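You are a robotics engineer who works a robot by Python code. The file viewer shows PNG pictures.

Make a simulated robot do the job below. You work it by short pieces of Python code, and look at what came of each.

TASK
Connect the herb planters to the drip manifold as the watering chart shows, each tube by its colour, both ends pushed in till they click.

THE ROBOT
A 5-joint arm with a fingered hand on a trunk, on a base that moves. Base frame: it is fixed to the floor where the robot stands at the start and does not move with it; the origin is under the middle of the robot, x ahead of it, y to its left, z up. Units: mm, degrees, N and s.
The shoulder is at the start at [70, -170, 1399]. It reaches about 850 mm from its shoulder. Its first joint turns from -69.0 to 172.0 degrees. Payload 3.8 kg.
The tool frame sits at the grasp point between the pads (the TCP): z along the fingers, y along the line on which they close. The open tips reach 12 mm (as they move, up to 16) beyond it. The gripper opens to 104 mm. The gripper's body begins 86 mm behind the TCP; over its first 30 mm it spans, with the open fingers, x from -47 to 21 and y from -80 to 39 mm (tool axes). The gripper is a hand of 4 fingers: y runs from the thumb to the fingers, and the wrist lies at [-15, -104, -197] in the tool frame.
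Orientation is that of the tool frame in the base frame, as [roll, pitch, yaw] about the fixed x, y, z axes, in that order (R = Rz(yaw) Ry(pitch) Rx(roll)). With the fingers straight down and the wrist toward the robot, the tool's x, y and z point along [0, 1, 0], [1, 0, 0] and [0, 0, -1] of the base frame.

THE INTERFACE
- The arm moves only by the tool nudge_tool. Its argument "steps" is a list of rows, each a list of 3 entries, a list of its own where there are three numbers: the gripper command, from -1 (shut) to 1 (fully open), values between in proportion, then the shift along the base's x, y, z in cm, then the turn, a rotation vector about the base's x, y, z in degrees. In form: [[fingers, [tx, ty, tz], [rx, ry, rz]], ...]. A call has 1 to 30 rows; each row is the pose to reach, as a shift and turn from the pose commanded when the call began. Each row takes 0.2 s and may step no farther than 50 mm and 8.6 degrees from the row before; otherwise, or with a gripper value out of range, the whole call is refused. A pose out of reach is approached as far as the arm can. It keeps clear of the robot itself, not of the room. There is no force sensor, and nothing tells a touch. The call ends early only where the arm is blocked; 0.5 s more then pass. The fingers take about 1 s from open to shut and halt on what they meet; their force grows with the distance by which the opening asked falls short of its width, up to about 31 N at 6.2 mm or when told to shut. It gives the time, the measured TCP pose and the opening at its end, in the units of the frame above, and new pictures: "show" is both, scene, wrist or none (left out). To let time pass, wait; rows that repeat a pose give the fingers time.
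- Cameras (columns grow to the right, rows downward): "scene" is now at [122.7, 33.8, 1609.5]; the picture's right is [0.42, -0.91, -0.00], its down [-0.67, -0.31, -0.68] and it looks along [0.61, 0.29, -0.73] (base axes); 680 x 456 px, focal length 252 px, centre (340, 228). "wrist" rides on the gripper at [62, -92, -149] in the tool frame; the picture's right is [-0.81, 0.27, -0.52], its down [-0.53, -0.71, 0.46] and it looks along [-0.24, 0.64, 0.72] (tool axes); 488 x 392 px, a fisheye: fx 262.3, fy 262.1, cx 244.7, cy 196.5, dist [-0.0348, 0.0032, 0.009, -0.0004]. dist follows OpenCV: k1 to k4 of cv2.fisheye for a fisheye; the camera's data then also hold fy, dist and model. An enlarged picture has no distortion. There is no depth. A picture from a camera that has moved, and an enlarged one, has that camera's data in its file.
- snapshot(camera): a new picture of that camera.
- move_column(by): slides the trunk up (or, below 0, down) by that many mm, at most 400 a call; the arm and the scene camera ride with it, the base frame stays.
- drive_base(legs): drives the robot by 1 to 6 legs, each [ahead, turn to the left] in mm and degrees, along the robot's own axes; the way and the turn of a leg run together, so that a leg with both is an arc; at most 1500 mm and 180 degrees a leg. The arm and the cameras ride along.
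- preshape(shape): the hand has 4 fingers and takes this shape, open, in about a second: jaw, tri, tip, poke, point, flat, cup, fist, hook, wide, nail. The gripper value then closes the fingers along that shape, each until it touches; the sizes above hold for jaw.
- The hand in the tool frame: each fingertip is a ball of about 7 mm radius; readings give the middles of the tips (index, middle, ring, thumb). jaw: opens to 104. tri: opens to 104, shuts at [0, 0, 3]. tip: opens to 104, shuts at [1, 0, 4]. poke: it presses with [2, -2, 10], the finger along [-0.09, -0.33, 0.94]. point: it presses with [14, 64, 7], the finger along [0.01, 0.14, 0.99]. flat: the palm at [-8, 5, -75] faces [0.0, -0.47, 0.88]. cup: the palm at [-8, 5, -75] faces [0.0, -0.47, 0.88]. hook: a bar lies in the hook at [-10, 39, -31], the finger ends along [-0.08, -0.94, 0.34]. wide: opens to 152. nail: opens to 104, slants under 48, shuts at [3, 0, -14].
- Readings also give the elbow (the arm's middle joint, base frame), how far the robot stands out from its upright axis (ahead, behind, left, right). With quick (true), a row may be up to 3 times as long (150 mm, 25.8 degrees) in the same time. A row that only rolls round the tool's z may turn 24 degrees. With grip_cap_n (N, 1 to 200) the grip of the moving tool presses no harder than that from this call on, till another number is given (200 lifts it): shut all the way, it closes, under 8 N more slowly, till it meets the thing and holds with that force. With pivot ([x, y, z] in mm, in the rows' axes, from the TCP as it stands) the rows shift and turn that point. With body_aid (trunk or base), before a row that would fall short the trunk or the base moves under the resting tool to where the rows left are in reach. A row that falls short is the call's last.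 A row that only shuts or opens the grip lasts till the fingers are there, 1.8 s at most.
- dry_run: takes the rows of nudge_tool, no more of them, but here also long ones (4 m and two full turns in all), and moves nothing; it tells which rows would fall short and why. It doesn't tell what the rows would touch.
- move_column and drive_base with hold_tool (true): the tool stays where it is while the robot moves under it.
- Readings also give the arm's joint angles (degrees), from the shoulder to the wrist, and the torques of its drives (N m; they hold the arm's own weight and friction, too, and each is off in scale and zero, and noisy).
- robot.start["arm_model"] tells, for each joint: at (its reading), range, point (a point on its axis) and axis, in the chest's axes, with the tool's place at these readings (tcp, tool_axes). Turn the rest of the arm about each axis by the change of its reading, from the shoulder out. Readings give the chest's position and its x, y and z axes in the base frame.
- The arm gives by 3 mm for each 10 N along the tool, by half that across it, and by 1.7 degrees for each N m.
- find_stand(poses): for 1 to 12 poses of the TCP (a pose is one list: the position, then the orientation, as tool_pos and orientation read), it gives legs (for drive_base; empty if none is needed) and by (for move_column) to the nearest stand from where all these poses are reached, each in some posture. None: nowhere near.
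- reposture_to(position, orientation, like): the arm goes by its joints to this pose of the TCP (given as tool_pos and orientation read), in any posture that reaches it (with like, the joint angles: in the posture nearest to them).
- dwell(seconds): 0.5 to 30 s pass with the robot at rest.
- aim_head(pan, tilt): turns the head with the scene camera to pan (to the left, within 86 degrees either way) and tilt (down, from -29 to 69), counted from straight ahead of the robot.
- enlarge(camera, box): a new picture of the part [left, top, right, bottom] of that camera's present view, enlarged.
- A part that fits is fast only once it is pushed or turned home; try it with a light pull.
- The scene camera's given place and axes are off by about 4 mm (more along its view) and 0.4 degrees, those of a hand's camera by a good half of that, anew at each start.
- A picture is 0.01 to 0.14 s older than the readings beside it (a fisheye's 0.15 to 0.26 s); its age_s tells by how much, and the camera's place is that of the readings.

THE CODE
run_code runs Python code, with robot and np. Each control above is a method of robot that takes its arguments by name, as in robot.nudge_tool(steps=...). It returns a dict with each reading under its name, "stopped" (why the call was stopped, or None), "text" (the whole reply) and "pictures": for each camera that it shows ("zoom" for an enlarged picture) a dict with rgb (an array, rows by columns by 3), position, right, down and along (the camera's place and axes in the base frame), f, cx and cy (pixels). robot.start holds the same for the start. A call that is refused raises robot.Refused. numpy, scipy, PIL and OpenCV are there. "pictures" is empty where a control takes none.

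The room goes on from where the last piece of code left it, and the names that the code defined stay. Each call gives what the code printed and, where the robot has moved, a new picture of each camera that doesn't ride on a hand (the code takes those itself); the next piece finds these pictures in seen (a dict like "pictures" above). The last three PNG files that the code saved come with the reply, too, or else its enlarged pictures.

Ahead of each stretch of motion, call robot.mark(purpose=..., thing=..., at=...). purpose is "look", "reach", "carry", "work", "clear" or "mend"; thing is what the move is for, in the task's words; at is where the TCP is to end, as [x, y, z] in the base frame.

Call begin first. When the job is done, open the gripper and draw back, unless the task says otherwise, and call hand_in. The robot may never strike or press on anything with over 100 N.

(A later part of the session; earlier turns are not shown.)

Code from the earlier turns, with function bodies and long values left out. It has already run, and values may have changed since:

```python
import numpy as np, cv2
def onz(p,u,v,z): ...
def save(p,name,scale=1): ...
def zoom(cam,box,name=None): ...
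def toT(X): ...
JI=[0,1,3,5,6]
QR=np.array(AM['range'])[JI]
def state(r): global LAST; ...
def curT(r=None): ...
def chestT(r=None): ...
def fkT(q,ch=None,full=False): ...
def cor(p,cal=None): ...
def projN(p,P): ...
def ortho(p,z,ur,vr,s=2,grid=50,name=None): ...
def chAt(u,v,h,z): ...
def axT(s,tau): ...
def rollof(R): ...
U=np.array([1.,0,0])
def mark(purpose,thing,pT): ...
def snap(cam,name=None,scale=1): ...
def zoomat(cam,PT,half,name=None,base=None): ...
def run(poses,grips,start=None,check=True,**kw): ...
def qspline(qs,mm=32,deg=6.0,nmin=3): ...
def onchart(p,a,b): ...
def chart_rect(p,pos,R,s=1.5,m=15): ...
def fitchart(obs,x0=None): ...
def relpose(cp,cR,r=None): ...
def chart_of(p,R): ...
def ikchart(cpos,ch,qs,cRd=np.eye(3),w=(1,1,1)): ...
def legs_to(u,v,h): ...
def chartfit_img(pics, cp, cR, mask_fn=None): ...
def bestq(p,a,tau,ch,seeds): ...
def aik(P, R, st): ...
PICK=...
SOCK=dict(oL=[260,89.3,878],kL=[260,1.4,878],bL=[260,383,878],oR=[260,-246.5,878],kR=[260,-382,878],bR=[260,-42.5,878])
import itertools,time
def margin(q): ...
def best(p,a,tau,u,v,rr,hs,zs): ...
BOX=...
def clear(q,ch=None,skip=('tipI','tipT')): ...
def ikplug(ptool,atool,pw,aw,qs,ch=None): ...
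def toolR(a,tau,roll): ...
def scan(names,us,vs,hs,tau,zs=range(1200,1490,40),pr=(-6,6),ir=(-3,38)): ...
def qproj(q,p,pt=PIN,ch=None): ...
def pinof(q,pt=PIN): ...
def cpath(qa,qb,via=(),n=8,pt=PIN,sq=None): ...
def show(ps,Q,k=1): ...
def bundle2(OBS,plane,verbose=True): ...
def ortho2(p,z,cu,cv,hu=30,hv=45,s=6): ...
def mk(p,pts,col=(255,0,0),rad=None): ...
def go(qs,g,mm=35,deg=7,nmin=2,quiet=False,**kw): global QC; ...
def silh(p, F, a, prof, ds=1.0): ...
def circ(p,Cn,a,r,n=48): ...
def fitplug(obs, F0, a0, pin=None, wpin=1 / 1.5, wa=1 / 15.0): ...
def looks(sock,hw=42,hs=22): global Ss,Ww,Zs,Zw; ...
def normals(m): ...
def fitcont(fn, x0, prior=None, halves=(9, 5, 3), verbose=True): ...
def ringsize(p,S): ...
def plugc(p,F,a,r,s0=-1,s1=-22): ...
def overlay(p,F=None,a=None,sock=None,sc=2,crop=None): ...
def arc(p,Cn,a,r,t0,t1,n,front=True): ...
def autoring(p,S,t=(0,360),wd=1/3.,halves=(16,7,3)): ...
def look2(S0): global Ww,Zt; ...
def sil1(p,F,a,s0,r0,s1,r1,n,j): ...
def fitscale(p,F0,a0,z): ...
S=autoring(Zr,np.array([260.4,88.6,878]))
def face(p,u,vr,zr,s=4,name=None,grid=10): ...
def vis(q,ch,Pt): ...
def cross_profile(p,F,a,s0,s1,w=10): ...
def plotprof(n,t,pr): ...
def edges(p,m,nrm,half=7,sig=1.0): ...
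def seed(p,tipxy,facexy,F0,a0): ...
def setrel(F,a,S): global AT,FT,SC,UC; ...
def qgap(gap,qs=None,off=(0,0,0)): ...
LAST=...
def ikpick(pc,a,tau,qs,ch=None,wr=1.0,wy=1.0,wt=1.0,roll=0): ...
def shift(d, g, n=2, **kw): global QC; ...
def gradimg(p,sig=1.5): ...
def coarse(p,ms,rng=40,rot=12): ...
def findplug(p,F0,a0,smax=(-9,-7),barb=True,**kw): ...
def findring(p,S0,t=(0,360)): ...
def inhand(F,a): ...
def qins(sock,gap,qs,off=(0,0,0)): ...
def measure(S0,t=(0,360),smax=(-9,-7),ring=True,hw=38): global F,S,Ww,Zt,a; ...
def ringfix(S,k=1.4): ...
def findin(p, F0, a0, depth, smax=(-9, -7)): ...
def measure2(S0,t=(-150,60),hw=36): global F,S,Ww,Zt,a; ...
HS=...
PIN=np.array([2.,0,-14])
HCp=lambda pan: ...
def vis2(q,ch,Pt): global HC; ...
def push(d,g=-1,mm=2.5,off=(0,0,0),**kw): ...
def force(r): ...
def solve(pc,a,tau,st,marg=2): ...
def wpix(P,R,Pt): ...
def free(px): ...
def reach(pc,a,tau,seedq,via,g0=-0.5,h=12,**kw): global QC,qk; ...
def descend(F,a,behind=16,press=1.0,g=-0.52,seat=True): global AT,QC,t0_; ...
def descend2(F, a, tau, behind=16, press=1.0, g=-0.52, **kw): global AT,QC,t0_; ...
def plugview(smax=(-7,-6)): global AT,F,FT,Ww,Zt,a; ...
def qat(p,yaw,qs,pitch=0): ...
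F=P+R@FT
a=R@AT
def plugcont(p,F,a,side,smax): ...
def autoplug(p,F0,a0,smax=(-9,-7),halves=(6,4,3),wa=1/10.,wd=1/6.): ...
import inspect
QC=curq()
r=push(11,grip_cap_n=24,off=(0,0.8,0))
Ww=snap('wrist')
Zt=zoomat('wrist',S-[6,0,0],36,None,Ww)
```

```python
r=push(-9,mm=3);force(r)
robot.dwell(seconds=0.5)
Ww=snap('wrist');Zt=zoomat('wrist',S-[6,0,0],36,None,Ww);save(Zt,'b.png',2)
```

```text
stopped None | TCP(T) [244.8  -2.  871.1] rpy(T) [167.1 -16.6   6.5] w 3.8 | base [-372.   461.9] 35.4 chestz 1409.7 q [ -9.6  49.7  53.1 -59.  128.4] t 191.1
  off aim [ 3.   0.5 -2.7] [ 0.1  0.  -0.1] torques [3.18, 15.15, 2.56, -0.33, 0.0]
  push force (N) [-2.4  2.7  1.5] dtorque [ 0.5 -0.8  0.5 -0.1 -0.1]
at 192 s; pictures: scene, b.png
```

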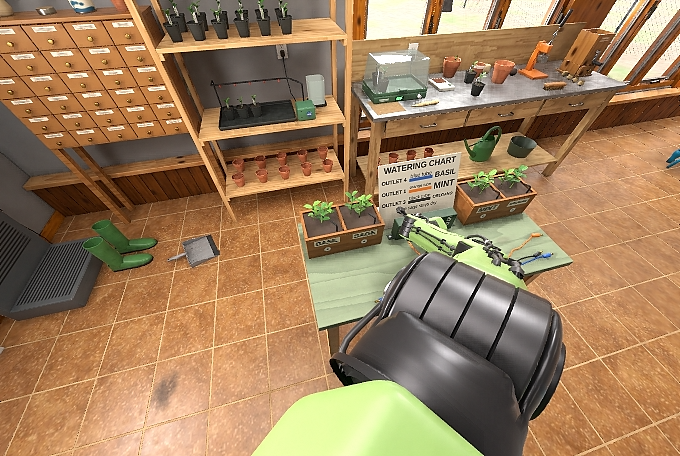

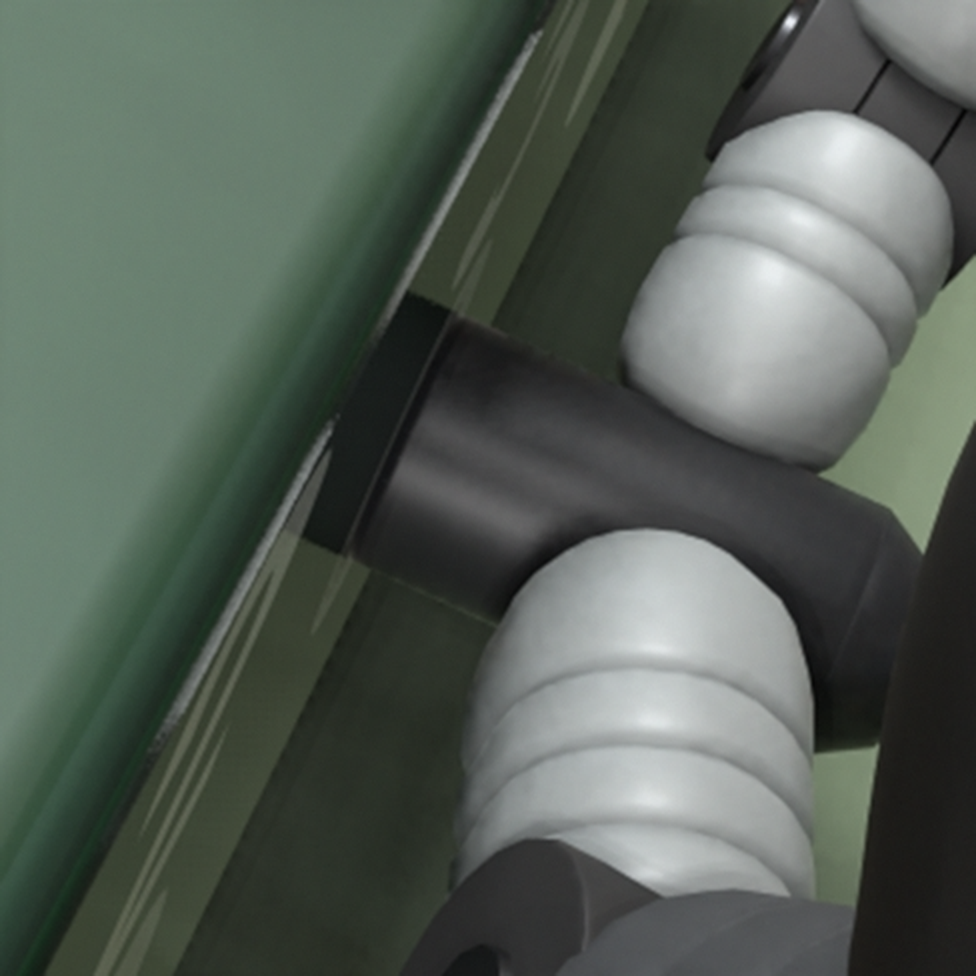

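```python
P,R=curT()
mark('clear','black tube at outlet 3',P+[-50,30,130])
r=push(3,g=-0.5)
p0=pinof(QC)
qu1=qproj(QC,p0+[-8,3,25]);
qu2,_,e2=ikpick(p0+[-70,40,150],U,25,qu1,wr=1);print(qu1,qu2,e2)
r=go([qu1,qu2],-0.5)
robot.dwell(seconds=0.5)
Ww=snap('wrist','w.png',2);Ss=snap('scene');Zs=zoomat('scene',np.array([130,0,845]),75,'s.png',Ss)
```

```text
stopped None | TCP(T) [247.1  -1.5 871.9] rpy(T) [167.3 -16.5   6.4] w 14.1 | base [-372.2  461.8] 35.4 chestz 1409.5 q [ -8.8  49.6  52.2 -58.6 127.8] t 192.4
  off aim [ 0.2 -0.4  0.6] [ 0.   0.  -0.2] torques [3.83, 16.18, 1.51, -0.04, 0.05]
[-11.8  51.5  59.9 -68.7 127.3] [-46.8  70.3 102.  -96.8 171. ] [-27.7  -2.5   9.8]
7 rows; least clearance (12.8, 'idx', 'man') at row 0 [239.4  -2.  886.9]
stopped None | TCP(T) [ 180.2   34.7 1025.6] rpy(T) [147.4 -32.   13.5] w 25.8 | base [-372.1  461.8] 35.4 chestz 1409.5 q [-47.1  70.5 102.1 -96.6 171.4] t 194.4
  off aim [1.  1.  1.3] [ 0.1 -0.2  0.3] torques [1.75, 11.25, 0.73, -0.59, 0.09]
at 195 s; pictures: scene, w.png, s.png
```

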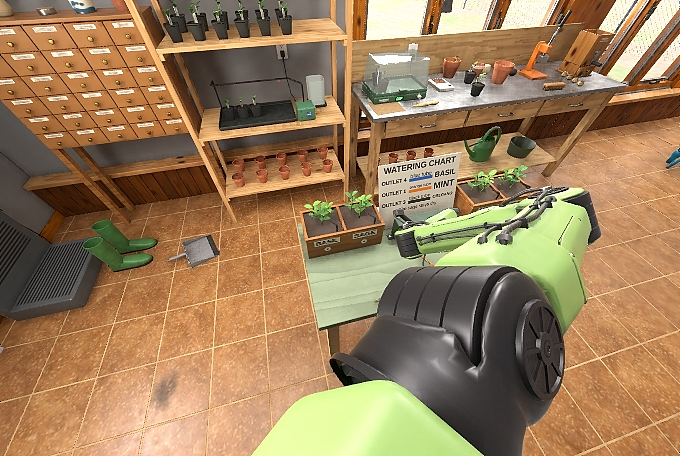

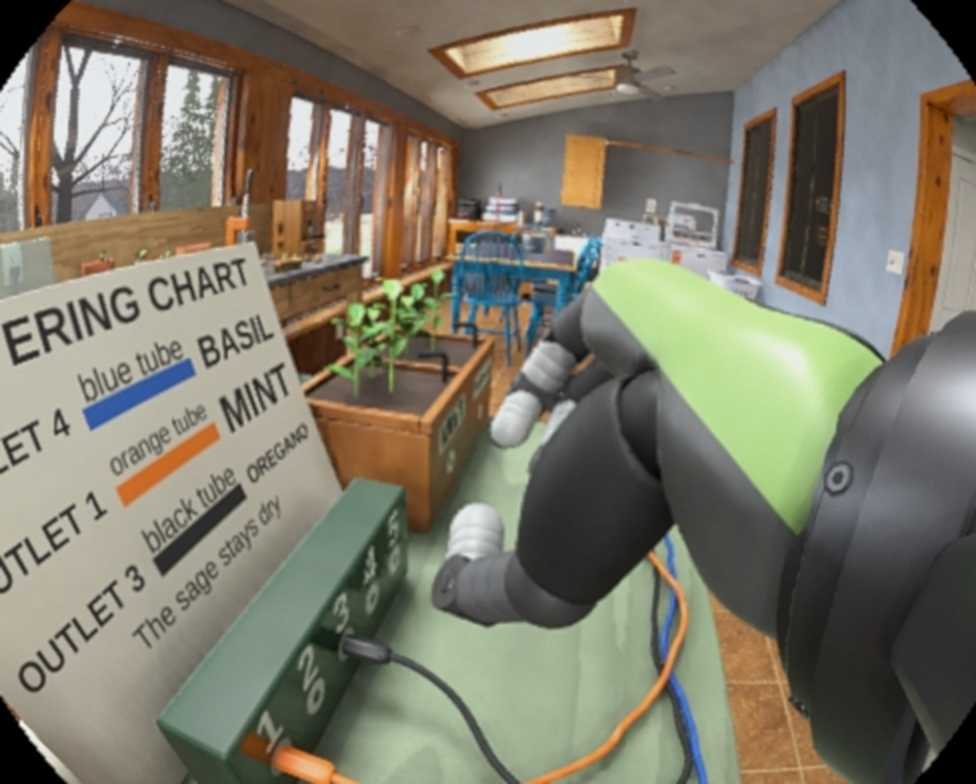

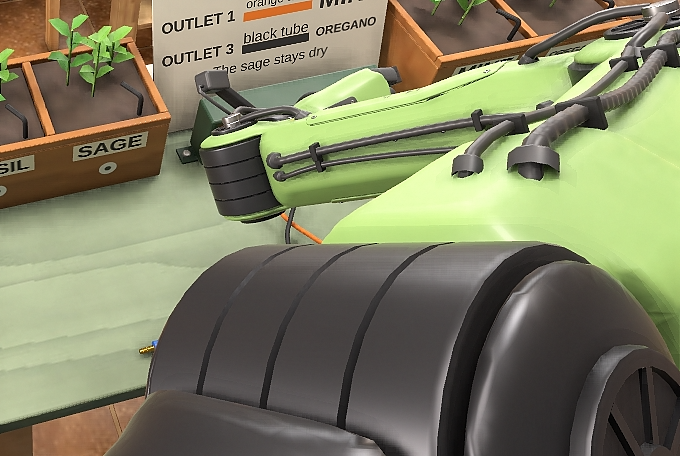

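```python
im=ortho(Ww,843,(-20,300),(-300,250),s=2,name='o.png')
Zx=zoom('wrist',[280,250,400,392],'z.png')
Zb_=zoomat('scene',np.array([45,280,846]),16,'s.png',Ss)
print(toT(onz(cor(Zb_),340,228,846)) if False else '')
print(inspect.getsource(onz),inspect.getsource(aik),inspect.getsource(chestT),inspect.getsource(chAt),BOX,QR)
```

```text
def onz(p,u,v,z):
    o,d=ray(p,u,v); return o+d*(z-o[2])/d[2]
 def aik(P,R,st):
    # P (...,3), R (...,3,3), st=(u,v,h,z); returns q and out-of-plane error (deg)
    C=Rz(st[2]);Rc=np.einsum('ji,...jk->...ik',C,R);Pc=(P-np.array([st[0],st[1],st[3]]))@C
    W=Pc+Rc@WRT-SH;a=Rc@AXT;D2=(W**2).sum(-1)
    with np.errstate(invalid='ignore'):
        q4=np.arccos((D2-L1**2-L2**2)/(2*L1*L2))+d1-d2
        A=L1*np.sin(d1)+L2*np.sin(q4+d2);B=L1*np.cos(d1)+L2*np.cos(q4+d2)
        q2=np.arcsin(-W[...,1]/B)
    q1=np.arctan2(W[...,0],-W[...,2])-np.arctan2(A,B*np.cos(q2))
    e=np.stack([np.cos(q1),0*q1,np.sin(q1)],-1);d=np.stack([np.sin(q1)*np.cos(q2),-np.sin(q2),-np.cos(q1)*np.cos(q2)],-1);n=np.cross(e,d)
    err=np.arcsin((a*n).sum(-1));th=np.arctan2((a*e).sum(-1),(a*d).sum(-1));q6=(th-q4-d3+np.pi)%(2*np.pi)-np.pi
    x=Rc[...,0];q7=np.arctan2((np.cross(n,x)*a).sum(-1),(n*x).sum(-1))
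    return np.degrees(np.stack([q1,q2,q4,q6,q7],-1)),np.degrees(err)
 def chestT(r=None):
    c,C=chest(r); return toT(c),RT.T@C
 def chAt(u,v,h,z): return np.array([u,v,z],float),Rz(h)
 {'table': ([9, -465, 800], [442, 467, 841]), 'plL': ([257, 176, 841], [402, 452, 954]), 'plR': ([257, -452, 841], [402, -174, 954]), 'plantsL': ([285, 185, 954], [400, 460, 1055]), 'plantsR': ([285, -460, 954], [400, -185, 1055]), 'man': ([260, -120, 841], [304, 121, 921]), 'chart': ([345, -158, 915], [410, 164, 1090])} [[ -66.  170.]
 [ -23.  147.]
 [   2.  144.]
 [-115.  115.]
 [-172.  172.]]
at 195 s; pictures: o.png, z.png, s.png
```

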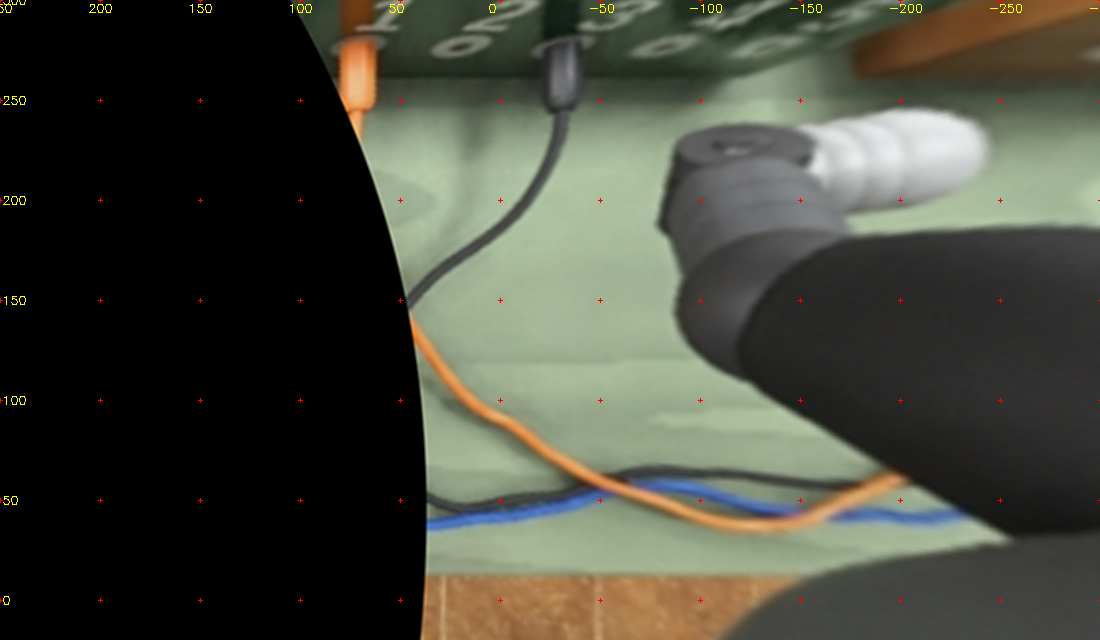

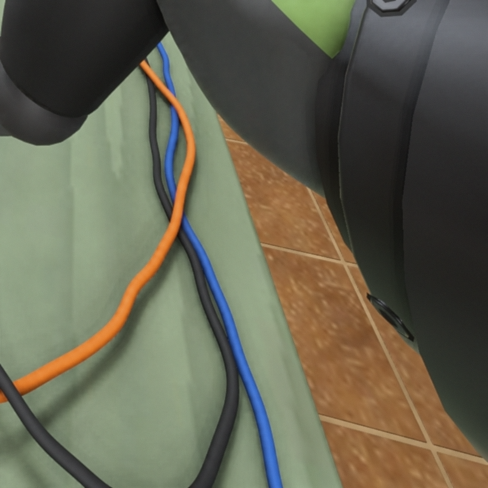

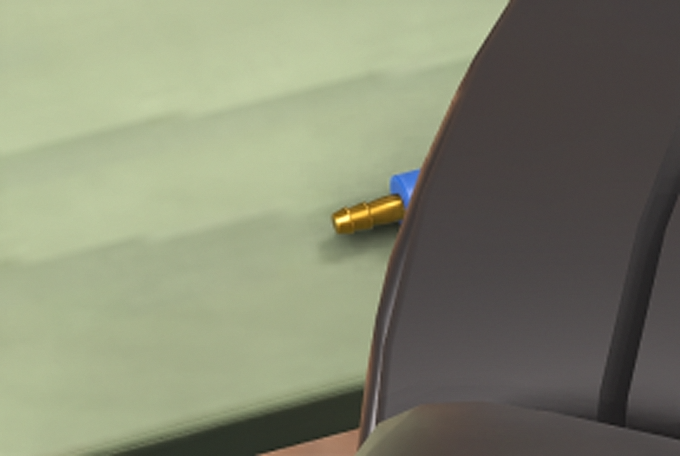

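```python
def dirv(deg): return np.array([np.cos(np.radians(deg)),np.sin(np.radians(deg)),0])
PICK['oR']=([140,-415,847],dirv(-98));PICK['kR']=([66,-350,847],dirv(-90));PICK['bR']=([51,-380,847],dirv(-90))
SOCK['oR']=[259,-246.4,879];SOCK['kR']=[258.5,-382.6,879];SOCK['bR']=[260,-43.1,879];SOCK['bL']=[260,383,879]
t_=time.time()
scan(['oR','bR','kR'],[-360,-330,-300],[-50,0,50,100],range(5,45,2),30,zs=range(1320,1490,40),pr=(-8,8),ir=(-15,42))
print(time.time()-t_)
print(LAST['text'])
```

```text
-360 -50 oR h17..19(17) z1360 m6 | oR h5..43(19) z1400 m43 | bR h15..21(19) z1480 m11 | bR h25..43(27) z1360 m34 | kR h19..23(21) z1480 m13 | kR h5..43(13) z1400 m51
-360 0 oR -- | oR h5..43(19) z1440 m46 | bR h13..17(15) z1440 m5 | bR h17..43(25) z1400 m36 | kR h15..21(17) z1440 m7 | kR h5..43(17) z1400 m50
-360 50 oR -- | oR h5..43(15) z1400 m49 | bR -- | bR h9..43(23) z1400 m39 | kR h15..15(15) z1440 m3 | kR h5..43(13) z1360 m51
-360 100 oR -- | oR h5..43(15) z1400 m52 | bR -- | bR h5..43(21) z1400 m42 | kR -- | kR h5..43(9) z1320 m50
-330 -50 oR h15..17(17) z1400 m5 | oR h5..43(19) z1440 m44 | bR h17..21(19) z1480 m9 | bR h27..43(29) z1360 m32 | kR h19..23(21) z1480 m11 | kR h5..43(13) z1440 m50
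-330 0 oR h13..13(13) z1360 m3 | oR h5..43(17) z1440 m46 | bR h11..17(15) z1480 m7 | bR h19..43(25) z1400 m35 | kR h15..19(15) z1440 m8 | kR h5..43(11) z1400 m54
-330 50 oR -- | oR h5..43(15) z1440 m49 | bR -- | bR h9..43(23) z1400 m39 | kR h13..17(17) z1480 m4 | kR h5..43(5) z1360 m51
-330 100 oR -- | oR h5..43(11) z1400 m51 | bR -- | bR h5..43(21) z1400 m41 | kR -- | kR h5..43(9) z1360 m50
-300 -50 oR h13..17(13) z1400 m8 | oR h5..43(17) z1440 m42 | bR h15..19(17) z1480 m10 | bR h29..43(31) z1360 m29 | kR h17..21(19) z1480 m13 | kR h5..43(11) z1440 m49
-300 0 oR h13..15(13) z1400 m4 | oR h5..43(15) z1440 m45 | bR h11..17(11) z1440 m7 | bR h21..43(25) z1400 m35 | kR h15..19(17) z1480 m8 | kR h5..43(9) z1400 m52
-300 50 oR -- | oR h5..43(13) z1440 m48 | bR -- | bR h11..43(23) z1400 m37 | kR h9..17(11) z1440 m4 | kR h5..43(9) z1400 m55
-300 100 oR -- | oR h5..43(11) z1440 m50 | bR -- | bR h5..43(19) z1400 m40 | kR -- | kR h5..43(5) z1360 m53
4.1589133739471436
time_s: 194.4
tool_pos: [676.6, 275.4, 1025.6]
orientation: [147.4, -32.0, 38.6]
width: 25.8
shape: nail
fingertips: [[3.3, 20.8, -12.5], [-9.0, -2.8, -46.8], [-25.2, -7.2, -56.7], [2.8, -20.7, -14.8]]
joint angles: [-47.1, 70.5, 0.0, 102.1, 0.0, -96.6, 171.4]
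joint torques: [1.75, 11.25, 0.32, 0.73, 0.01, -0.59, 0.09]
elbow: [427.1, 196.7, 1311.7]
joints allow a turn about the tool's z of: [0.0, 0.0]
trunk travel left (down, up): [-862.0, 78.0]
robot x, y, heading: [-4.6, 428.2, 60.5]
stands out: [296.0, 272.0, 309.0, 693.0]
chest position: [-4.1, 428.5, 1409.5]
chest axes: [[0.4927, 0.8702, 0.0], [-0.8702, 0.4927, 0.0001], [0.0001, -0.0001, 1.0]]
head pan, tilt: [-50.1, 50.1]
at 195 s; pictures: none, as the robot has not moved
```

```python
scan(['oR','bR','kR'],[-360,-320],[-100,-150,-200,-260],range(5,61,2),30,zs=range(1320,1490,40),pr=(-6,6),ir=(-15,42))
```

```text
-360 -100 oR h19..21(19) z1360 m5 | oR h5..59(21) z1400 m42 | bR h21..23(23) z1480 m7 | bR h33..59(35) z1360 m27 | kR h23..25(23) z1440 m7 | kR h5..57(17) z1440 m48
-360 -150 oR h21..21(21) z1400 m6 | oR h9..59(23) z1400 m39 | bR h23..25(25) z1480 m8 | bR h41..59(41) z1320 m22 | kR h25..27(25) z1440 m5 | kR h5..59(19) z1440 m46
-360 -200 oR -- | oR h17..59(25) z1400 m36 | bR h27..27(27) z1480 m7 | bR h47..59(47) z1320 m16 | kR h27..27(27) z1440 m4 | kR h5..59(21) z1440 m43
-360 -260 oR -- | oR h27..59(29) z1360 m33 | bR -- | bR h55..59(55) z1320 m10 | kR -- | kR h5..59(23) z1400 m41
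-320 -100 oR h17..19(17) z1400 m8 | oR h5..59(21) z1440 m41 | bR h19..21(21) z1480 m12 | bR h37..59(37) z1360 m23 | kR h21..23(23) z1480 m14 | kR h5..59(15) z1440 m48
-320 -150 oR h19..19(19) z1400 m5 | oR h9..59(23) z1400 m38 | bR h23..23(23) z1480 m11 | bR h43..59(43) z1320 m18 | kR h25..25(25) z1480 m12 | kR h5..53(17) z1440 m45
-320 -200 oR h21..21(21) z1400 m4 | oR h19..59(25) z1400 m35 | bR -- | bR h51..59(51) z1320 m11 | kR -- | kR h5..57(19) z1440 m42
-320 -260 oR -- | oR h29..59(31) z1360 m30 | bR h29..29(29) z1480 m8 | bR h57..59(57) z1320 m5 | kR h31..31(31) z1480 m10 | kR h5..59(21) z1400 m40
at 195 s; pictures: none, as the robot has not moved
```

```python
for st_ in [(-320,-60,16),(-320,-60,18),(-320,-60,20),(-320,-30,16),(-320,-90,19)]:
  for n in ['oR','bR','kR']:
    o_=[]
    for z_ in (1400,1440,1480):
        for tau_ in (22,30,38):
            q_,e1,e2=ikpick(np.array(PICK[n][0],float),PICK[n][1],tau_,np.array([-30,50,90,-60,160.]),ch=chAt(*st_,z_),wr=2)
            o_.append((float(np.linalg.norm(e2)+np.linalg.norm(e1)*3),z_,tau_,q_,e2))
    o_.sort(key=lambda t:t[0]);print(st_,n,[(round(t[0],1),t[1],t[2]) for t in o_[:4]],o_[0][3],o_[0][4])
```

```text
(-320, -60, 16) oR [(17.6, 1440, 22), (19.6, 1400, 22), (22.8, 1440, 30), (23.3, 1480, 22)] [ 41.2  24.4   3.  -81.6 171. ] [-0.9 15.  -9.1]
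(-320, -60, 16) bR [(21.9, 1480, 22), (22.6, 1440, 22), (26.4, 1480, 30), (26.5, 1440, 30)] [  7.5  19.2  54.3 -99.8 171. ] [-4.  19.9 -8.1]
(-320, -60, 16) kR [(22.5, 1480, 22), (22.8, 1440, 22), (27.4, 1440, 30), (27.5, 1480, 30)] [  10.6   17.    52.5 -100.6  171. ] [ -3.5  19.6 -10.4]
(-320, -60, 18) oR [(18.1, 1440, 22), (21.3, 1400, 22), (22.8, 1440, 30), (23.6, 1480, 22)] [ 40.1  25.6   3.  -81.9 171. ] [-2.1 16.  -7.9]
(-320, -60, 18) bR [(23.9, 1480, 22), (24.8, 1440, 22), (27.8, 1480, 30), (28.1, 1440, 30)] [  5.4  20.   55.9 -99.8 171. ] [-4.7 22.2 -7. ]
(-320, -60, 18) kR [(24.1, 1480, 22), (24.7, 1440, 22), (28.6, 1480, 30), (28.7, 1440, 30)] [   8.6   17.9   54.2 -100.7  171. ] [-4.1 21.8 -9.3]
(-320, -60, 20) oR [(18.8, 1440, 22), (22.9, 1440, 30), (23.1, 1400, 22), (24.0, 1480, 22)] [ 38.9  26.6   3.  -82.2 171. ] [-3.4 17.1 -6.7]
(-320, -60, 20) bR [(26.0, 1480, 22), (27.1, 1440, 22), (29.4, 1480, 30), (30.0, 1440, 30)] [  3.3  20.9  57.3 -99.8 171. ] [-5.5 24.6 -5.9]
(-320, -60, 20) kR [(26.0, 1480, 22), (26.7, 1440, 22), (30.0, 1480, 30), (30.2, 1440, 30)] [   6.5   18.8   55.8 -100.8  171. ] [-4.8 24.1 -8.2]
(-320, -30, 16) oR [(13.0, 1400, 22), (16.6, 1440, 22), (18.8, 1400, 30), (21.3, 1440, 30)] [ 43.9  28.2   3.  -88.8 171. ] [-4.   9.8 -7.4]
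(-320, -30, 16) bR [(20.3, 1480, 22), (21.6, 1440, 22), (24.1, 1400, 22), (24.4, 1480, 30)] [  8.6  21.3  50.  -97.4 171. ] [-4.4 18.8 -6. ]
(-320, -30, 16) kR [(20.8, 1480, 22), (21.5, 1440, 22), (25.1, 1400, 22), (25.5, 1480, 30)] [ 11.4  19.2  48.8 -98.4 171. ] [-3.9 18.6 -8.3]
(-320, -90, 19) oR [(20.1, 1440, 22), (24.1, 1480, 22), (24.8, 1440, 30), (24.9, 1400, 22)] [ 40.5  23.8   3.  -84.8 171. ] [-5.  17.  -9.2]
(-320, -90, 19) bR [(26.1, 1480, 22), (26.7, 1440, 22), (30.2, 1480, 30), (30.4, 1440, 30)] [   4.1   18.2   59.7 -101.8  171. ] [-4.6 24.1 -8.7]
(-320, -90, 19) kR [(26.4, 1480, 22), (26.7, 1440, 22), (31.0, 1440, 30), (31.1, 1480, 30)] [   7.5   16.1   57.6 -102.4  171. ] [ -4.1  23.6 -11.1]
at 195 s; pictures: none, as the robot has not moved
```

```python
for st_ in [(-320,-60,17,1400),(-320,-60,19,1480),(-320,-60,21,1480)]:
    for n in ['oR','bR','kR']:
        print(st_,n,[(round(ro,1),np.round(q_,1).tolist()) for ro,q_ in solve(np.array(PICK[n][0],float),PICK[n][1],30,st_)])
        print('     ins',[(round(ro,1),np.round(q_,1).tolist()) for ro,q_ in solve(np.array(SOCK[n])-[22,0,0],U,30,st_)])
```

```text
(-320, -60, 17, 1400) oR [(np.float64(2.1), [30.8, 24.5, 28.8, -102.2, -165.1]), (np.float64(56.3), [-9.8, 28.2, 87.8, -76.3, -127.3])]
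     ins [(np.float64(27.9), [-0.2, 19.5, 92.0, -73.2, 126.7])]
(-320, -60, 17, 1400) bR [(np.float64(46.8), [-22.0, 25.5, 102.5, -84.1, -133.7])]
     ins [(np.float64(50.0), [6.5, -1.2, 87.3, -68.8, 127.9])]
(-320, -60, 17, 1400) kR [(np.float64(35.2), [-11.8, 20.8, 97.0, -97.9, -143.0])]
     ins [(np.float64(14.3), [-4.3, 32.6, 86.0, -67.2, 127.3])]
(-320, -60, 19, 1480) oR [(np.float64(48.4), [-1.4, 24.2, 63.6, -66.7, -132.7])]
     ins [(np.float64(29.9), [0.9, 18.2, 74.1, -56.3, 128.6])]
(-320, -60, 19, 1480) bR [(np.float64(0.1), [12.6, 19.2, 41.9, -98.2, -162.5]), (np.float64(37.7), [-13.7, 21.1, 80.1, -77.7, -139.5])]
     ins [(np.float64(49.1), [8.3, 0.5, 68.8, -52.3, 129.9])]
(-320, -60, 19, 1480) kR [(np.float64(13.9), [4.5, 17.4, 60.0, -96.0, -153.9]), (np.float64(20.5), [-0.1, 17.6, 67.0, -92.6, -150.2])]
     ins [(np.float64(18.2), [-1.4, 29.1, 66.6, -50.2, 128.0])]
(-320, -60, 21, 1480) oR [(np.float64(51.6), [-4.9, 25.5, 65.7, -64.0, -128.1])]
     ins [(np.float64(29.1), [-0.7, 19.7, 75.0, -56.6, 131.0])]
(-320, -60, 21, 1480) bR [(np.float64(-5.2), [17.7, 20.0, 29.8, -96.5, -164.8]), (np.float64(41.7), [-17.4, 22.4, 82.1, -73.7, -134.6])]
     ins [(np.float64(48.3), [7.2, 2.1, 70.2, -53.0, 131.9])]
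(-320, -60, 21, 1480) kR [(np.float64(0.1), [15.0, 17.9, 39.3, -98.5, -160.5]), (np.float64(33.2), [-9.3, 19.3, 77.2, -83.5, -141.0])]
     ins [(np.float64(17.4), [-3.5, 30.5, 67.2, -50.3, 130.8])]
at 195 s; pictures: none, as the robot has not moved
```

```python
def pairscan(n,tau,stands,hs,zs,pr=(-7,7),ir=(-20,42),pick=None,sock=None):
    pk=pick or PICK[n];sk=np.array(sock if sock is not None else SOCK[n],float)-[22,0,0];out=[]
    for (u_,v_) in stands:
        for h_ in hs:
            A=[(z_,ro,q_) for z_ in zs for ro,q_ in solve(np.array(pk[0],float),pk[1],tau,(u_,v_,h_,z_)) if pr[0]<=ro<=pr[1]]
            if not A: continue
            B=[(z_,ro,q_) for z_ in zs for ro,q_ in solve(sk,U,tau,(u_,v_,h_,z_))]
            prs=[(min(margin(x[2]),margin(y[2])),x,y) for x in A for y in B if abs(x[2][4]-y[2][4])<150 and ir[0]<=y[1]<=ir[1]]
            if prs: out.append(((u_,v_,h_),)+max(prs,key=lambda t:t[0]))
            else: out.append(((u_,v_,h_),-1,max(A,key=lambda x:margin(x[2])),None))
    return out
t_=time.time()
stands=[(u_,v_) for u_ in (-420,-310) for v_ in range(-800,501,100)]+[(u_,v_) for u_ in range(-200,401,100) for v_ in (-790,-900)]
RS=pairscan('oR',30,stands,range(-90,181,5),(1250,1330,1410,1480))
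print(time.time()-t_,len(RS))
for x in sorted(RS,key=lambda t:-t[1])[:25]:
    print(x[0],round(x[1],1),x[2][0],round(x[2][1],1),x[2][2],(x[3][0],round(x[3][1],1),x[3][2]) if x[3] else None)
print('picks with J7>0')
for x in RS:
    if x[2][2][4]>0: print(x[0],round(x[1],1),x[2][0],round(x[2][1],1),x[2][2])
```

```text
5.866164445877075 5
(-420, -200, 25) -1 1330 6.1 [  41.7   21.6   29.4 -111.7 -155.7] None
(-310, -200, 20) -1 1410 -0.8 [  28.1   14.2   37.4 -111.8 -154. ] None
(-310, 0, 15) -1 1410 6.2 [  31.4   27.7   23.3  -92.8 -168.1] None
(300, -790, 170) -1 1330 -3.7 [-59.1  63.9 101.1  16.9  78.6] None
(400, -790, 180) -1 1330 0.1 [-55.1  66.2  99.1  10.8  90.3] None
picks with J7>0
(300, -790, 170) -1 1330 -3.7 [-59.1  63.9 101.1  16.9  78.6]
(400, -790, 180) -1 1330 0.1 [-55.1  66.2  99.1  10.8  90.3]
at 195 s; pictures: none, as the robot has not moved
```

```python
print(HS)
t_=time.time()
stands=[(u_,v_) for u_ in (-400,-310) for v_ in range(-400,401,100)]
for tau_ in (15,30):
  for hd in (-30,-45,-60,-75):
    RS=pairscan('oR',tau_,stands,range(-70,61,5),(1250,1330,1410,1480),pr=(-10,10),pick=(PICK['oR'][0],dirv(hd)))
    G=sorted([x for x in RS if x[3]],key=lambda t:-t[1]);print('tau',tau_,'heading',hd,len(RS),len(G))
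    for x in G[:3]: print('   ',x[0],round(x[1],1),x[2][0],round(x[2][1],1),x[2][2],(x[3][0],round(x[3][1],1),x[3][2]))
print(time.time()-t_)
```

```text
[([2, 14, -14], 7, 'tipI'), ([2, -14, -14], 7, 'tipT'), ([3, 30, -20], 9, 'idx'), ([8, 38, -48], 11, 'idx2'), ([2, -32, -20], 10, 'th'), ([0, -36, -55], 17, 'th2'), ([-9, 26, -34], 9, 'midk'), ([-9, 2, -34], 8, 'mid'), ([-26, 25, -45], 9, 'ringk'), ([-26, 4, -48], 8, 'ring'), ([-12, 5, -85], 33, 'palm'), ([-13, -40, -110], 35, 'palm2'), ([-15, -75, -155], 42, 'wr1'), ([-15, -104, -197], 50, 'wrist'), ([66, -97, -157], 24, 'cam'), ([30, -85, -150], 12, 'camarm')]
tau 15 heading -30 63 63
    (-310, 100, 10) 36.9 1410 2.7 [  5.7  36.1  58.9 -75.3 128.2] (1410, np.float64(13.0), array([  9.3,  26.3,  75.8, -76.6, 104.2]))
    (-310, 100, 15) 36.4 1410 -2.2 [  1.4  38.7  58.4 -76.9 132.8] (1410, np.float64(9.1), array([  4.1,  30.6,  78.3, -77.4, 110.2]))
    (-310, 100, 5) 36.4 1410 7.4 [ 10.2  33.   58.4 -73.6 123.4] (1410, np.float64(16.8), array([ 14.2,  21.8,  72.6, -75.8,  98.6]))
tau 15 heading -45 44 44
    (-310, 100, 5) 28.9 1410 8.7 [ 16.4  31.7  50.9 -78.6 133.8] (1410, np.float64(16.8), array([ 14.2,  21.8,  72.6, -75.8,  98.6]))
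    (-310, 100, 10) 27.7 1410 3.4 [ 13.3  34.6  49.7 -80.5 136.9] (1410, np.float64(13.0), array([  9.3,  26.3,  75.8, -76.6, 104.2]))
    (-310, 100, 15) 25.1 1410 -2.1 [ 10.7  37.   47.1 -82.1 139.7] (1410, np.float64(9.1), array([  4.1,  30.6,  78.3, -77.4, 110.2]))
tau 15 heading -60 26 26
    (-310, 100, 5) 18.0 1410 9.5 [ 24.   30.6  40.  -81.  144.2] (1330, np.float64(13.9), array([ 14.1,  24.6,  88. , -90.9,  97.9]))
    (-310, 0, 10) 17.7 1410 6.9 [ 13.2  26.9  60.3 -96.1 154.3] (1410, np.float64(21.8), array([ 10. ,  17.7,  81.6, -82.1, 105.8]))
    (-310, 200, 0) 16.4 1250 6.7 [ 33.3  40.1  50.8 -98.6 128.9] (1250, np.float64(7.0), array([ 22.3,  30.5,  87.2, -94.5,  87.8]))
tau 15 heading -75 13 13
    (-310, 200, 0) 16.1 1250 9.8 [ 41.1  39.2  39.3 -98.9 140.1] (1250, np.float64(7.0), array([ 22.3,  30.5,  87.2, -94.5,  87.8]))
    (-310, 200, 5) 13.0 1250 4.6 [ 39.6  43.3  35.  -99.4 140.1] (1250, np.float64(1.5), array([ 15.8,  36.7,  90.9, -94.7,  93.8]))
    (-400, 100, 10) 12.2 1250 9.2 [  43.3   38.1   36.3 -102.8  148.9] (1250, np.float64(12.1), array([ 29.3,  28.8,  77.8, -96.3,  94.5]))
tau 30 heading -30 56 54
    (-310, 200, 0) 42.0 1330 6.7 [  9.8  40.4  64.  -66.5 127.3] (1330, np.float64(9.7), array([ 11.4,  29.4,  82.6, -68.9, 103.1]))
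    (-310, 200, 5) 38.7 1330 2.1 [  3.4  44.6  65.2 -67.8 133.3] (1330, np.float64(6.3), array([  5.3,  35.3,  85.3, -68.9, 110.3]))
    (-400, 200, 10) 37.5 1250 -0.4 [ 15.9  48.5  59.5 -75.1 126.2] (1250, np.float64(2.8), array([ 18.8,  38.9,  78.5, -75.8, 105.1]))
tau 30 heading -45 37 32
    (-310, 200, 5) 30.9 1330 6.0 [ 11.   42.3  58.8 -75.5 141.1] (1250, np.float64(1.2), array([  5.9,  40.1,  97.8, -82. , 109.2]))
    (-400, 200, 10) 28.6 1250 6.1 [ 24.9  46.4  50.6 -80.5 134.4] (1250, np.float64(2.8), array([ 18.8,  38.9,  78.5, -75.8, 105.1]))
    (-310, 200, 10) 27.4 1330 0.1 [  6.1  45.5  57.8 -77.4 144.6] (1250, np.float64(-3.4), array([ -2. ,  47.4, 100. , -82.2, 118.1]))
tau 30 heading -60 31 25
    (-310, 200, 5) 22.0 1330 9.9 [ 18.9  40.5  50.2 -80.2 150. ] (1250, np.float64(1.2), array([  5.9,  40.1,  97.8, -82. , 109.2]))
    (-310, 200, 10) 20.6 1330 3.7 [ 16.   43.6  47.  -81.9 151.4] (1250, np.float64(-3.4), array([ -2. ,  47.4, 100. , -82.2, 118.1]))
    (-310, 200, 15) 19.7 1330 -2.5 [ 13.4  46.1  42.4 -82.7 152.3] (1250, np.float64(-8.3), array([-11.2,  54.8, 101.4, -82.9, 128.4]))
tau 30 heading -75 15 10
    (-310, 200, 5) 15.2 1250 8.3 [ 26.1  43.3  54.1 -99.8 155.6] (1250, np.float64(1.2), array([  5.9,  40.1,  97.8, -82. , 109.2]))
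    (-310, 200, 10) 13.9 1250 1.4 [  24.1   46.9   49.  -101.1  154.8] (1250, np.float64(-3.4), array([ -2. ,  47.4, 100. , -82.2, 118.1]))
    (-310, 200, 15) 13.9 1250 -5.2 [  22.2   49.9   42.6 -101.1  153.8] (1250, np.float64(-8.3), array([-11.2,  54.8, 101.4, -82.9, 128.4]))
11.533443450927734
at 195 s; pictures: none, as the robot has not moved
```

```python
t_=time.time()
stands=[(u_,v_) for u_ in (-380,-310) for v_ in range(100,451,50)]
for n in ('oR','bR','kR'):
 for tau_ in (15,25):
  for hd in (-85,-98) if n=='oR' else (-90,):
    RS=pairscan(n,tau_,stands,range(-30,46,3),range(1050,1401,50),pr=(-7,7),pick=(PICK[n][0],dirv(hd)))
    G=sorted([x for x in RS if x[3]],key=lambda t:-t[1]);print(n,'tau',tau_,'heading',hd,len(RS),len(G))
    for x in G[:4]: print('   ',x[0],round(x[1],1),x[2][0],round(x[2][1],1),x[2][2],x[3][0],round(x[3][1],1),x[3][2])
print(time.time()-t_)
```

```text
oR tau 15 heading -85 21 21
    (-310, 200, 9) 7.7 1200 1.8 [  44.8   48.9   30.  -107.3  144.3] 1200 -5.7 [  12.3   44.5   98.9 -102.    97.1]
    (-310, 200, 6) 7.1 1200 4.5 [  45.2   46.2   33.8 -107.9  144.9] 1200 -1.8 [  17.    40.3   97.1 -102.    92.8]
    (-310, 100, 12) 6.7 1300 -5.8 [  36.6   39.    28.7 -107.5  155.8] 1250 3.6 [   9.7   35.7  102.7 -105.6  103.4]
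    (-310, 100, 9) 6.5 1300 -2.8 [  36.    36.8   34.1 -108.5  156.5] 1250 7.0 [  13.2   32.1  101.1 -105.2   99.9]
oR tau 15 heading -98 3 3
    (-310, 150, 3) 3.7 1250 6.3 [  49.1   37.7   25.7 -105.8  161.3] 1200 6.9 [  22.3   31.4   98.9 -107.7   90.2]
    (-310, 100, 3) 2.9 1300 4.2 [  45.7   32.1   24.9 -104.1  166.7] 1250 13.4 [  19.6   24.9   97.3 -104.4   93.7]
    (-310, 150, 6) -1.4 1250 4.1 [  49.9   40.5   20.6 -104.5  160.4] 1200 3.4 [  18.6   35.3  101.1 -107.8   93.4]
oR tau 25 heading -85 31 31
    (-310, 200, 9) 12.4 1250 4.6 [ 36.   45.7  34.4 -99.8 156.2] 1150 -10.1 [   7.9   50.4  108.6 -100.8  105.4]
    (-310, 150, 12) 10.3 1300 0.6 [ 31.6  42.   32.8 -99.7 161.7] 1200 -4.8 [   3.    46.5  109.5 -100.4  112.1]
    (-310, 250, 12) 10.2 1150 3.5 [  41.4   56.5   33.5 -104.8  146.5] 1200 -15.3 [ -4.2  57.5  99.6 -87.5 116.2]
    (-310, 150, 9) 9.5 1300 4.0 [  31.2   39.9   38.  -100.3  162.5] 1200 -1.2 [   7.7   41.9  108.1 -100.1  107.3]
oR tau 25 heading -98 8 8
    (-310, 200, 9) 7.9 1200 6.9 [  44.3   48.    30.6 -107.1  163. ] 1100 -12.9 [  12.3   52.6  112.1 -107.   101.2]
    (-310, 150, 12) 4.6 1250 0.8 [  40.7   44.5   26.6 -107.2  167.1] 1150 -8.0 [   6.7   49.1  114.  -107.7  108.7]
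    (-310, 150, 9) 3.7 1250 3.5 [  39.9   42.    32.4 -108.6  168.3] 1150 -3.8 [  11.9   44.1  112.5 -107.5  103.9]
    (-310, 200, 12) 3.5 1200 4.6 [  44.7   50.6   25.5 -105.7  161.9] 1100 -18.0 [   5.4   58.7  113.6 -106.9  107.4]
bR tau 15 heading -90 37 37
    (-310, 200, -6) 15.3 1350 7.0 [ 33.5  30.7  37.4 -97.  156.7] 1300 32.6 [ 23.8   4.1  88.2 -99.5  91.4]
    (-310, 200, -3) 10.6 1350 3.6 [ 34.2  32.9  32.6 -96.9 156.4] 1300 30.2 [  21.9    7.    90.8 -100.2   93.4]
    (-310, 150, -3) 9.5 1400 5.0 [ 30.   27.5  34.  -93.5 162.5] 1300 35.3 [  21.6    2.    91.7 -101.2   95.3]
    (-310, 300, 0) 9.4 1200 3.2 [  44.5   48.5   31.6 -105.6  141.8] 1250 16.8 [  22.6   21.    95.  -104.2   91. ]
bR tau 25 heading -90 38 38
    (-310, 300, 0) 14.2 1250 5.8 [ 35.4  45.5  36.2 -97.9 153.8] 1250 16.4 [ 16.9  22.  100.7 -96.6  99. ]
    (-310, 250, 3) 12.6 1300 0.6 [ 29.2  42.   36.7 -99.6 159.4] 1250 19.4 [  14.9   20.2  105.1 -100.5  103.3]
    (-310, 250, 0) 11.9 1300 4.2 [ 29.2  40.   41.4 -99.8 160.1] 1250 22.1 [  17.4   16.6  103.1 -100.1  100.5]
    (-310, 350, 3) 11.5 1150 6.1 [  42.8   55.9   33.5 -101.6  144.4] 1200 6.1 [  16.2   32.7  104.7 -100.3   99.1]
kR tau 15 heading -90 40 39
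    (-310, 200, -3) 12.7 1350 4.0 [  32.2   30.3   39.1 -101.4  159.3] 1050 -1.8 [  45.8   41.4   79.7 -101.6   67.5]
    (-310, 250, -3) 12.1 1300 4.1 [  37.    35.7   36.6 -102.9  153.2] 1050 -3.9 [ 48.5  44.   70.4 -93.1  64.5]
    (-310, 200, 0) 11.8 1350 0.5 [  33.1   32.4   33.8 -101.1  158.8] 1050 -7.2 [  39.8   46.4   84.2 -100.6   70.9]
    (-310, 300, -3) 10.1 1250 6.5 [  43.3   41.2   32.1 -101.4  147.3] 1050 -3.0 [ 55.4  45.6  55.9 -84.   59.6]
kR tau 25 heading -90 31 30
    (-310, 300, 6) 12.1 1250 -1.4 [  32.5   47.6   34.4 -102.9  154.9] 1200 -18.0 [ 13.1  56.5  64.  -56.4  97.8]
    (-380, 250, 9) 11.6 1250 3.9 [  37.    44.7   33.9 -103.3  160.4] 1050 -19.1 [ 31.2  58.3  71.7 -76.   83.6]
    (-310, 300, 3) 11.4 1250 1.8 [  32.8   45.4   39.1 -103.6  155.7] 1150 -18.9 [ 19.2  55.7  69.4 -62.7  90.8]
    (-310, 300, 0) 11.4 1250 5.4 [  33.2   43.2   43.1 -103.6  156.5] 1100 -18.5 [ 27.9  53.3  72.4 -68.6  82.2]
18.74532461166382
at 195 s; pictures: none, as the robot has not moved
```

```python
SEEDR=np.array([38,42,34,-103,160.]);SEEDI=np.array([12,40,98,-95,100.])
def evalst(n,st_,zs,taus=(20,26,32)):
    for z_ in zs:
        for tau_ in taus:
            ch_=chAt(*st_,z_)
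            q_,e1,e2=ikpick(np.array(PICK[n][0],float),PICK[n][1],tau_,SEEDR,ch=ch_,wr=2)
            at_=fkT(q_,ch_)[1].T@PICK[n][1]
            qi_,e=ikplug(PIN+32*at_,at_,np.array(SOCK[n])+[16,0,0],U,SEEDI,ch=ch_)
            print(n,st_,z_,tau_,'pick',q_,'res(roll,yaw,tilt)',e2,'| ins',qi_,e,'roll %.0f'%rollof(fkT(qi_,ch_)[1]),clear(qi_,ch_))
for st_ in [(-305,200,6),(-305,200,10),(-305,170,9)]:
    evalst('oR',st_,(1200,1240,1280),(26,))
for st_ in [(-305,200,-3),(-305,200,2)]:
    evalst('bR',st_,(1290,1330,1370),(24,));evalst('kR',st_,(1290,1330,1370),(24,))
```

```text
oR (-305, 200, 6) 1200 26 pick [  42.3   45.9   37.6 -109.5  154.9] res(roll,yaw,tilt) [ 5.4  7.1 -5. ] | ins [ 10.2  43.1 102.  -93.   94.3] 0.0 roll -6 (2.6, 'idx', 'plR')
oR (-305, 200, 6) 1240 26 pick [  41.5   44.1   32.2 -101.6  155.4] res(roll,yaw,tilt) [ 6.3  9.2 -5.2] | ins [  7.8  41.3  97.8 -86.1  94.4] 0.0 roll -5 (1.5, 'idx', 'plR')
oR (-305, 200, 6) 1280 26 pick [ 40.3  42.4  27.1 -92.7 155. ] res(roll,yaw,tilt) [ 7.7 12.7 -5.4] | ins [  5.9  39.5  92.8 -78.2  92.7] 0.0 roll -4 (-0.3, 'idx', 'plR')
oR (-305, 200, 10) 1200 26 pick [  40.8   49.    33.5 -109.   158. ] res(roll,yaw,tilt) [ 2.8  4.7 -1.8] | ins [  1.7  50.1 104.9 -91.6 106.7] 0.0 roll -10 (4.1, 'idx', 'plR')
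oR (-305, 200, 10) 1240 26 pick [  40.1   47.1   28.2 -100.9  158.4] res(roll,yaw,tilt) [ 4.   7.2 -2. ] | ins [ -0.4  47.9 100.5 -84.4 106.4] 0.0 roll -8 (2.8, 'idx', 'plR')
oR (-305, 200, 10) 1280 26 pick [ 38.7  45.2  23.6 -91.9 158.1] res(roll,yaw,tilt) [ 5.6 11.1 -2.2] | ins [ -2.1  45.7  95.5 -75.8 104.5] 0.0 roll -6 (0.7, 'idx', 'plR')
oR (-305, 170, 9) 1200 26 pick [  45.1   46.3   31.  -114.   161.6] res(roll,yaw,tilt) [ 1.7 -1.4 -4.9] | ins [  10.2   42.6  104.1 -101.9  104.1] 0.0 roll -3 (5.3, 'th', 'plR')
oR (-305, 170, 9) 1240 26 pick [  40.    44.2   32.1 -107.7  162.5] res(roll,yaw,tilt) [ 2.5  3.3 -2.6] | ins [  4.5  42.3 102.  -90.9 105.7] 0.0 roll -2 (4.8, 'idx', 'plR')
oR (-305, 170, 9) 1280 26 pick [ 39.6  42.4  26.3 -98.6 162. ] res(roll,yaw,tilt) [ 4.2  6.5 -3.4] | ins [  2.6  40.3  97.  -83.2 104.1] 0.0 roll -1 (3.0, 'idx', 'plR')
bR (-305, 200, -3) 1290 24 pick [  27.1   35.5   54.1 -112.7  158.8] res(roll,yaw,tilt) [ 1.6 -0.2 -3.9] | ins [ 19.9   7.1  94.9 -98.4  97. ] 0.0 roll 31 (7.9, 'th', 'man')
bR (-305, 200, -3) 1330 24 pick [  29.2   33.7   43.9 -103.9  158.6] res(roll,yaw,tilt) [ 2.7  0.2 -5.9] | ins [ 19.1   6.8  88.2 -92.4  95.8] 0.0 roll 31 (7.9, 'th', 'man')
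bR (-305, 200, -3) 1370 24 pick [ 31.8  32.2  32.8 -92.9 157.1] res(roll,yaw,tilt) [ 4.8  2.1 -7.9] | ins [ 18.8   6.5  80.8 -85.3  93.1] 0.0 roll 30 (6.8, 'idx', 'man')
kR (-305, 200, -3) 1290 24 pick [  40.    32.4   34.8 -114.   163.2] res(roll,yaw,tilt) [ -1.  -11.6 -10. ] | ins [ 40.4  33.   45.6 -75.5  84. ] 0.0 roll 10 (-24.0, 'cam', 'plantsR')
kR (-305, 200, -3) 1330 24 pick [  29.9   31.1   46.1 -107.3  160.6] res(roll,yaw,tilt) [ 2.9 -0.8 -7.3] | ins [ 32.4  32.7  48.4 -61.5  81.1] 0.0 roll 5 (-3.3, 'cam', 'plantsR')
kR (-305, 200, -3) 1370 24 pick [ 32.6  29.7  34.4 -96.6 159.5] res(roll,yaw,tilt) [ 4.6  0.5 -9.3] | ins [ 39.8  30.8  29.4 -50.9  76.5] 0.0 roll 8 (-6.9, 'cam', 'plantsR')
bR (-305, 200, 2) 1290 24 pick [  20.6   38.9   56.7 -113.1  164.9] res(roll,yaw,tilt) [-1.2  0.1  3.4] | ins [ 12.6  12.8 102.1 -93.2 106.4] 0.0 roll 28 (8.8, 'idx', 'man')
bR (-305, 200, 2) 1330 24 pick [  23.7   36.8   45.8 -104.6  164.4] res(roll,yaw,tilt) [-0.2 -0.   0.6] | ins [ 12.3  12.   95.1 -88.2 104.8] 0.0 roll 28 (8.5, 'th', 'man')
bR (-305, 200, 2) 1370 24 pick [ 28.1  35.1  32.3 -93.4 162.5] res(roll,yaw,tilt) [ 1.6  0.9 -2.8] | ins [ 12.9  11.2  87.1 -82.8 101.9] 0.0 roll 28 (7.8, 'idx', 'man')
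kR (-305, 200, 2) 1290 24 pick [  37.8   36.    31.8 -114.   167.5] res(roll,yaw,tilt) [ -4.7 -13.7  -4.9] | ins [ 28.   38.8  57.9 -75.4  96.3] 0.0 roll 4 (-19.3, 'cam', 'plantsR')
kR (-305, 200, 2) 1330 24 pick [  23.8   34.4   49.5 -108.2  165.8] res(roll,yaw,tilt) [ 0.3 -0.1 -0.7] | ins [ 19.   38.9  59.  -56.7  93.8] 0.0 roll -1 (6.8, 'th', 'plR')
kR (-305, 200, 2) 1370 24 pick [ 28.   32.7  36.1 -97.7 164.6] res(roll,yaw,tilt) [ 1.6  0.2 -3.7] | ins [ 24.8  36.1  45.4 -50.4  89.3] 0.0 roll 2 (6.6, 'idx', 'plR')
at 195 s; pictures: none, as the robot has not moved
```

```python
c_,C_=chestT();h0=np.degrees(np.arctan2(C_[1,0],C_[0,0]));L1_=260
p1=c_[:2]-L1_*dirv(h0)[:2];d_=np.array([-305,185])-p1;a_=np.degrees(np.arctan2(d_[1],d_[0]))
legs=[[-L1_,0],[0,round(a_-h0,1)],[round(float(np.linalg.norm(d_)),1),0],[0,round(10-a_,1)]];print(legs)
mark('reach','orange tube, free end',[140,-415,847])
r=robot.drive_base(legs=legs);state(r)
Ww=snap('wrist','w.png',2)
```

```text
[[-260, 0], [0, np.float64(-59.8)], [305.7, 0], [0, np.float64(34.4)]]
stopped None | TCP(T) [  15.1 -435.8 1023.4] rpy(T) [147.4 -31.9 -11.4] w 25.8 | base [-306.6  186.1] 10.7 chestz 1409.9 q [-47.   70.5 102.1 -96.8 171.3] t 202.9
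at 203 s; pictures: scene, w.png
```

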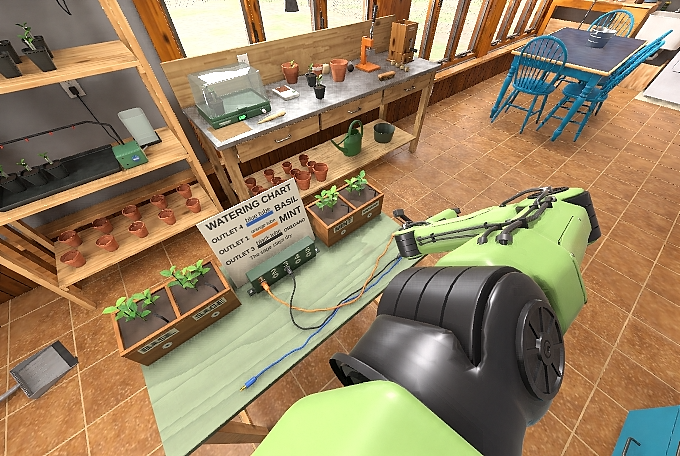

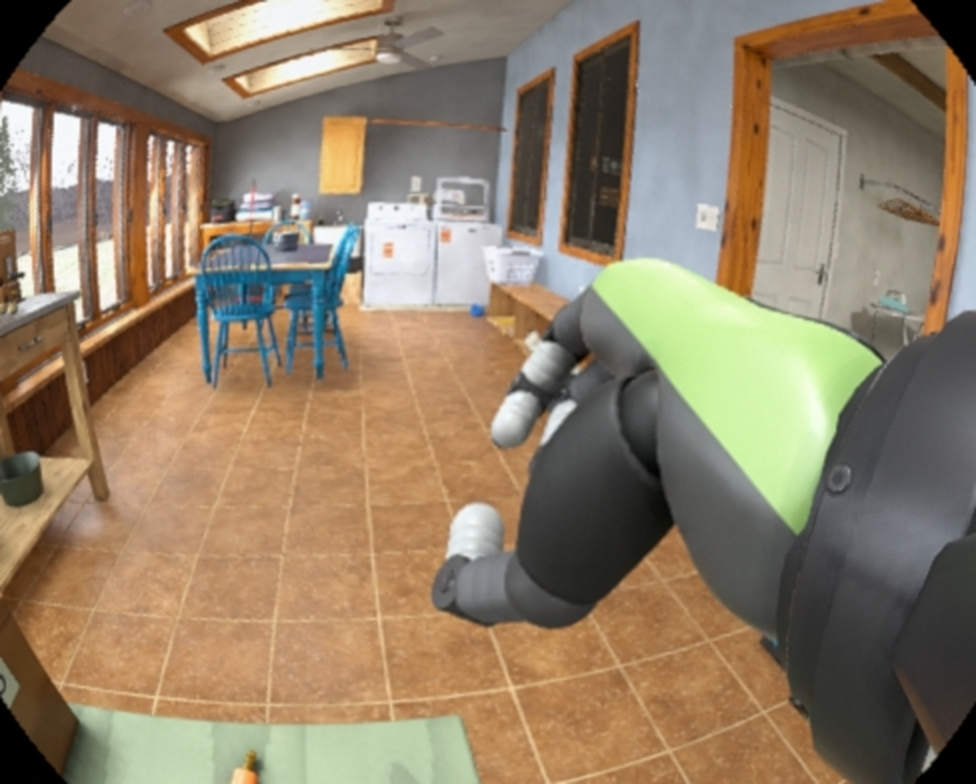

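```python
Ss=snap('scene');Zs=zoomat('scene',np.array([110,-50,845]),75,None,Ss)
im=ortho(Zs,843,(-20,300),(-480,330),s=1.5,name='o.png')
Zs1=zoomat('scene',np.array([100,-380,845]),22,'s.png',Ss)
Zw=zoomat('wrist',np.array([140,-420,846]),40,'z.png',Ww)
print('teal thing',toT(onz(cor(Ss),630,430,200)),toT(onz(cor(Ss),630,430,0)))
```

```text
teal thing [-979.2 -848.4  200. ] [-1090.5  -989.      0. ]
at 203 s; pictures: o.png, s.png, z.png
```

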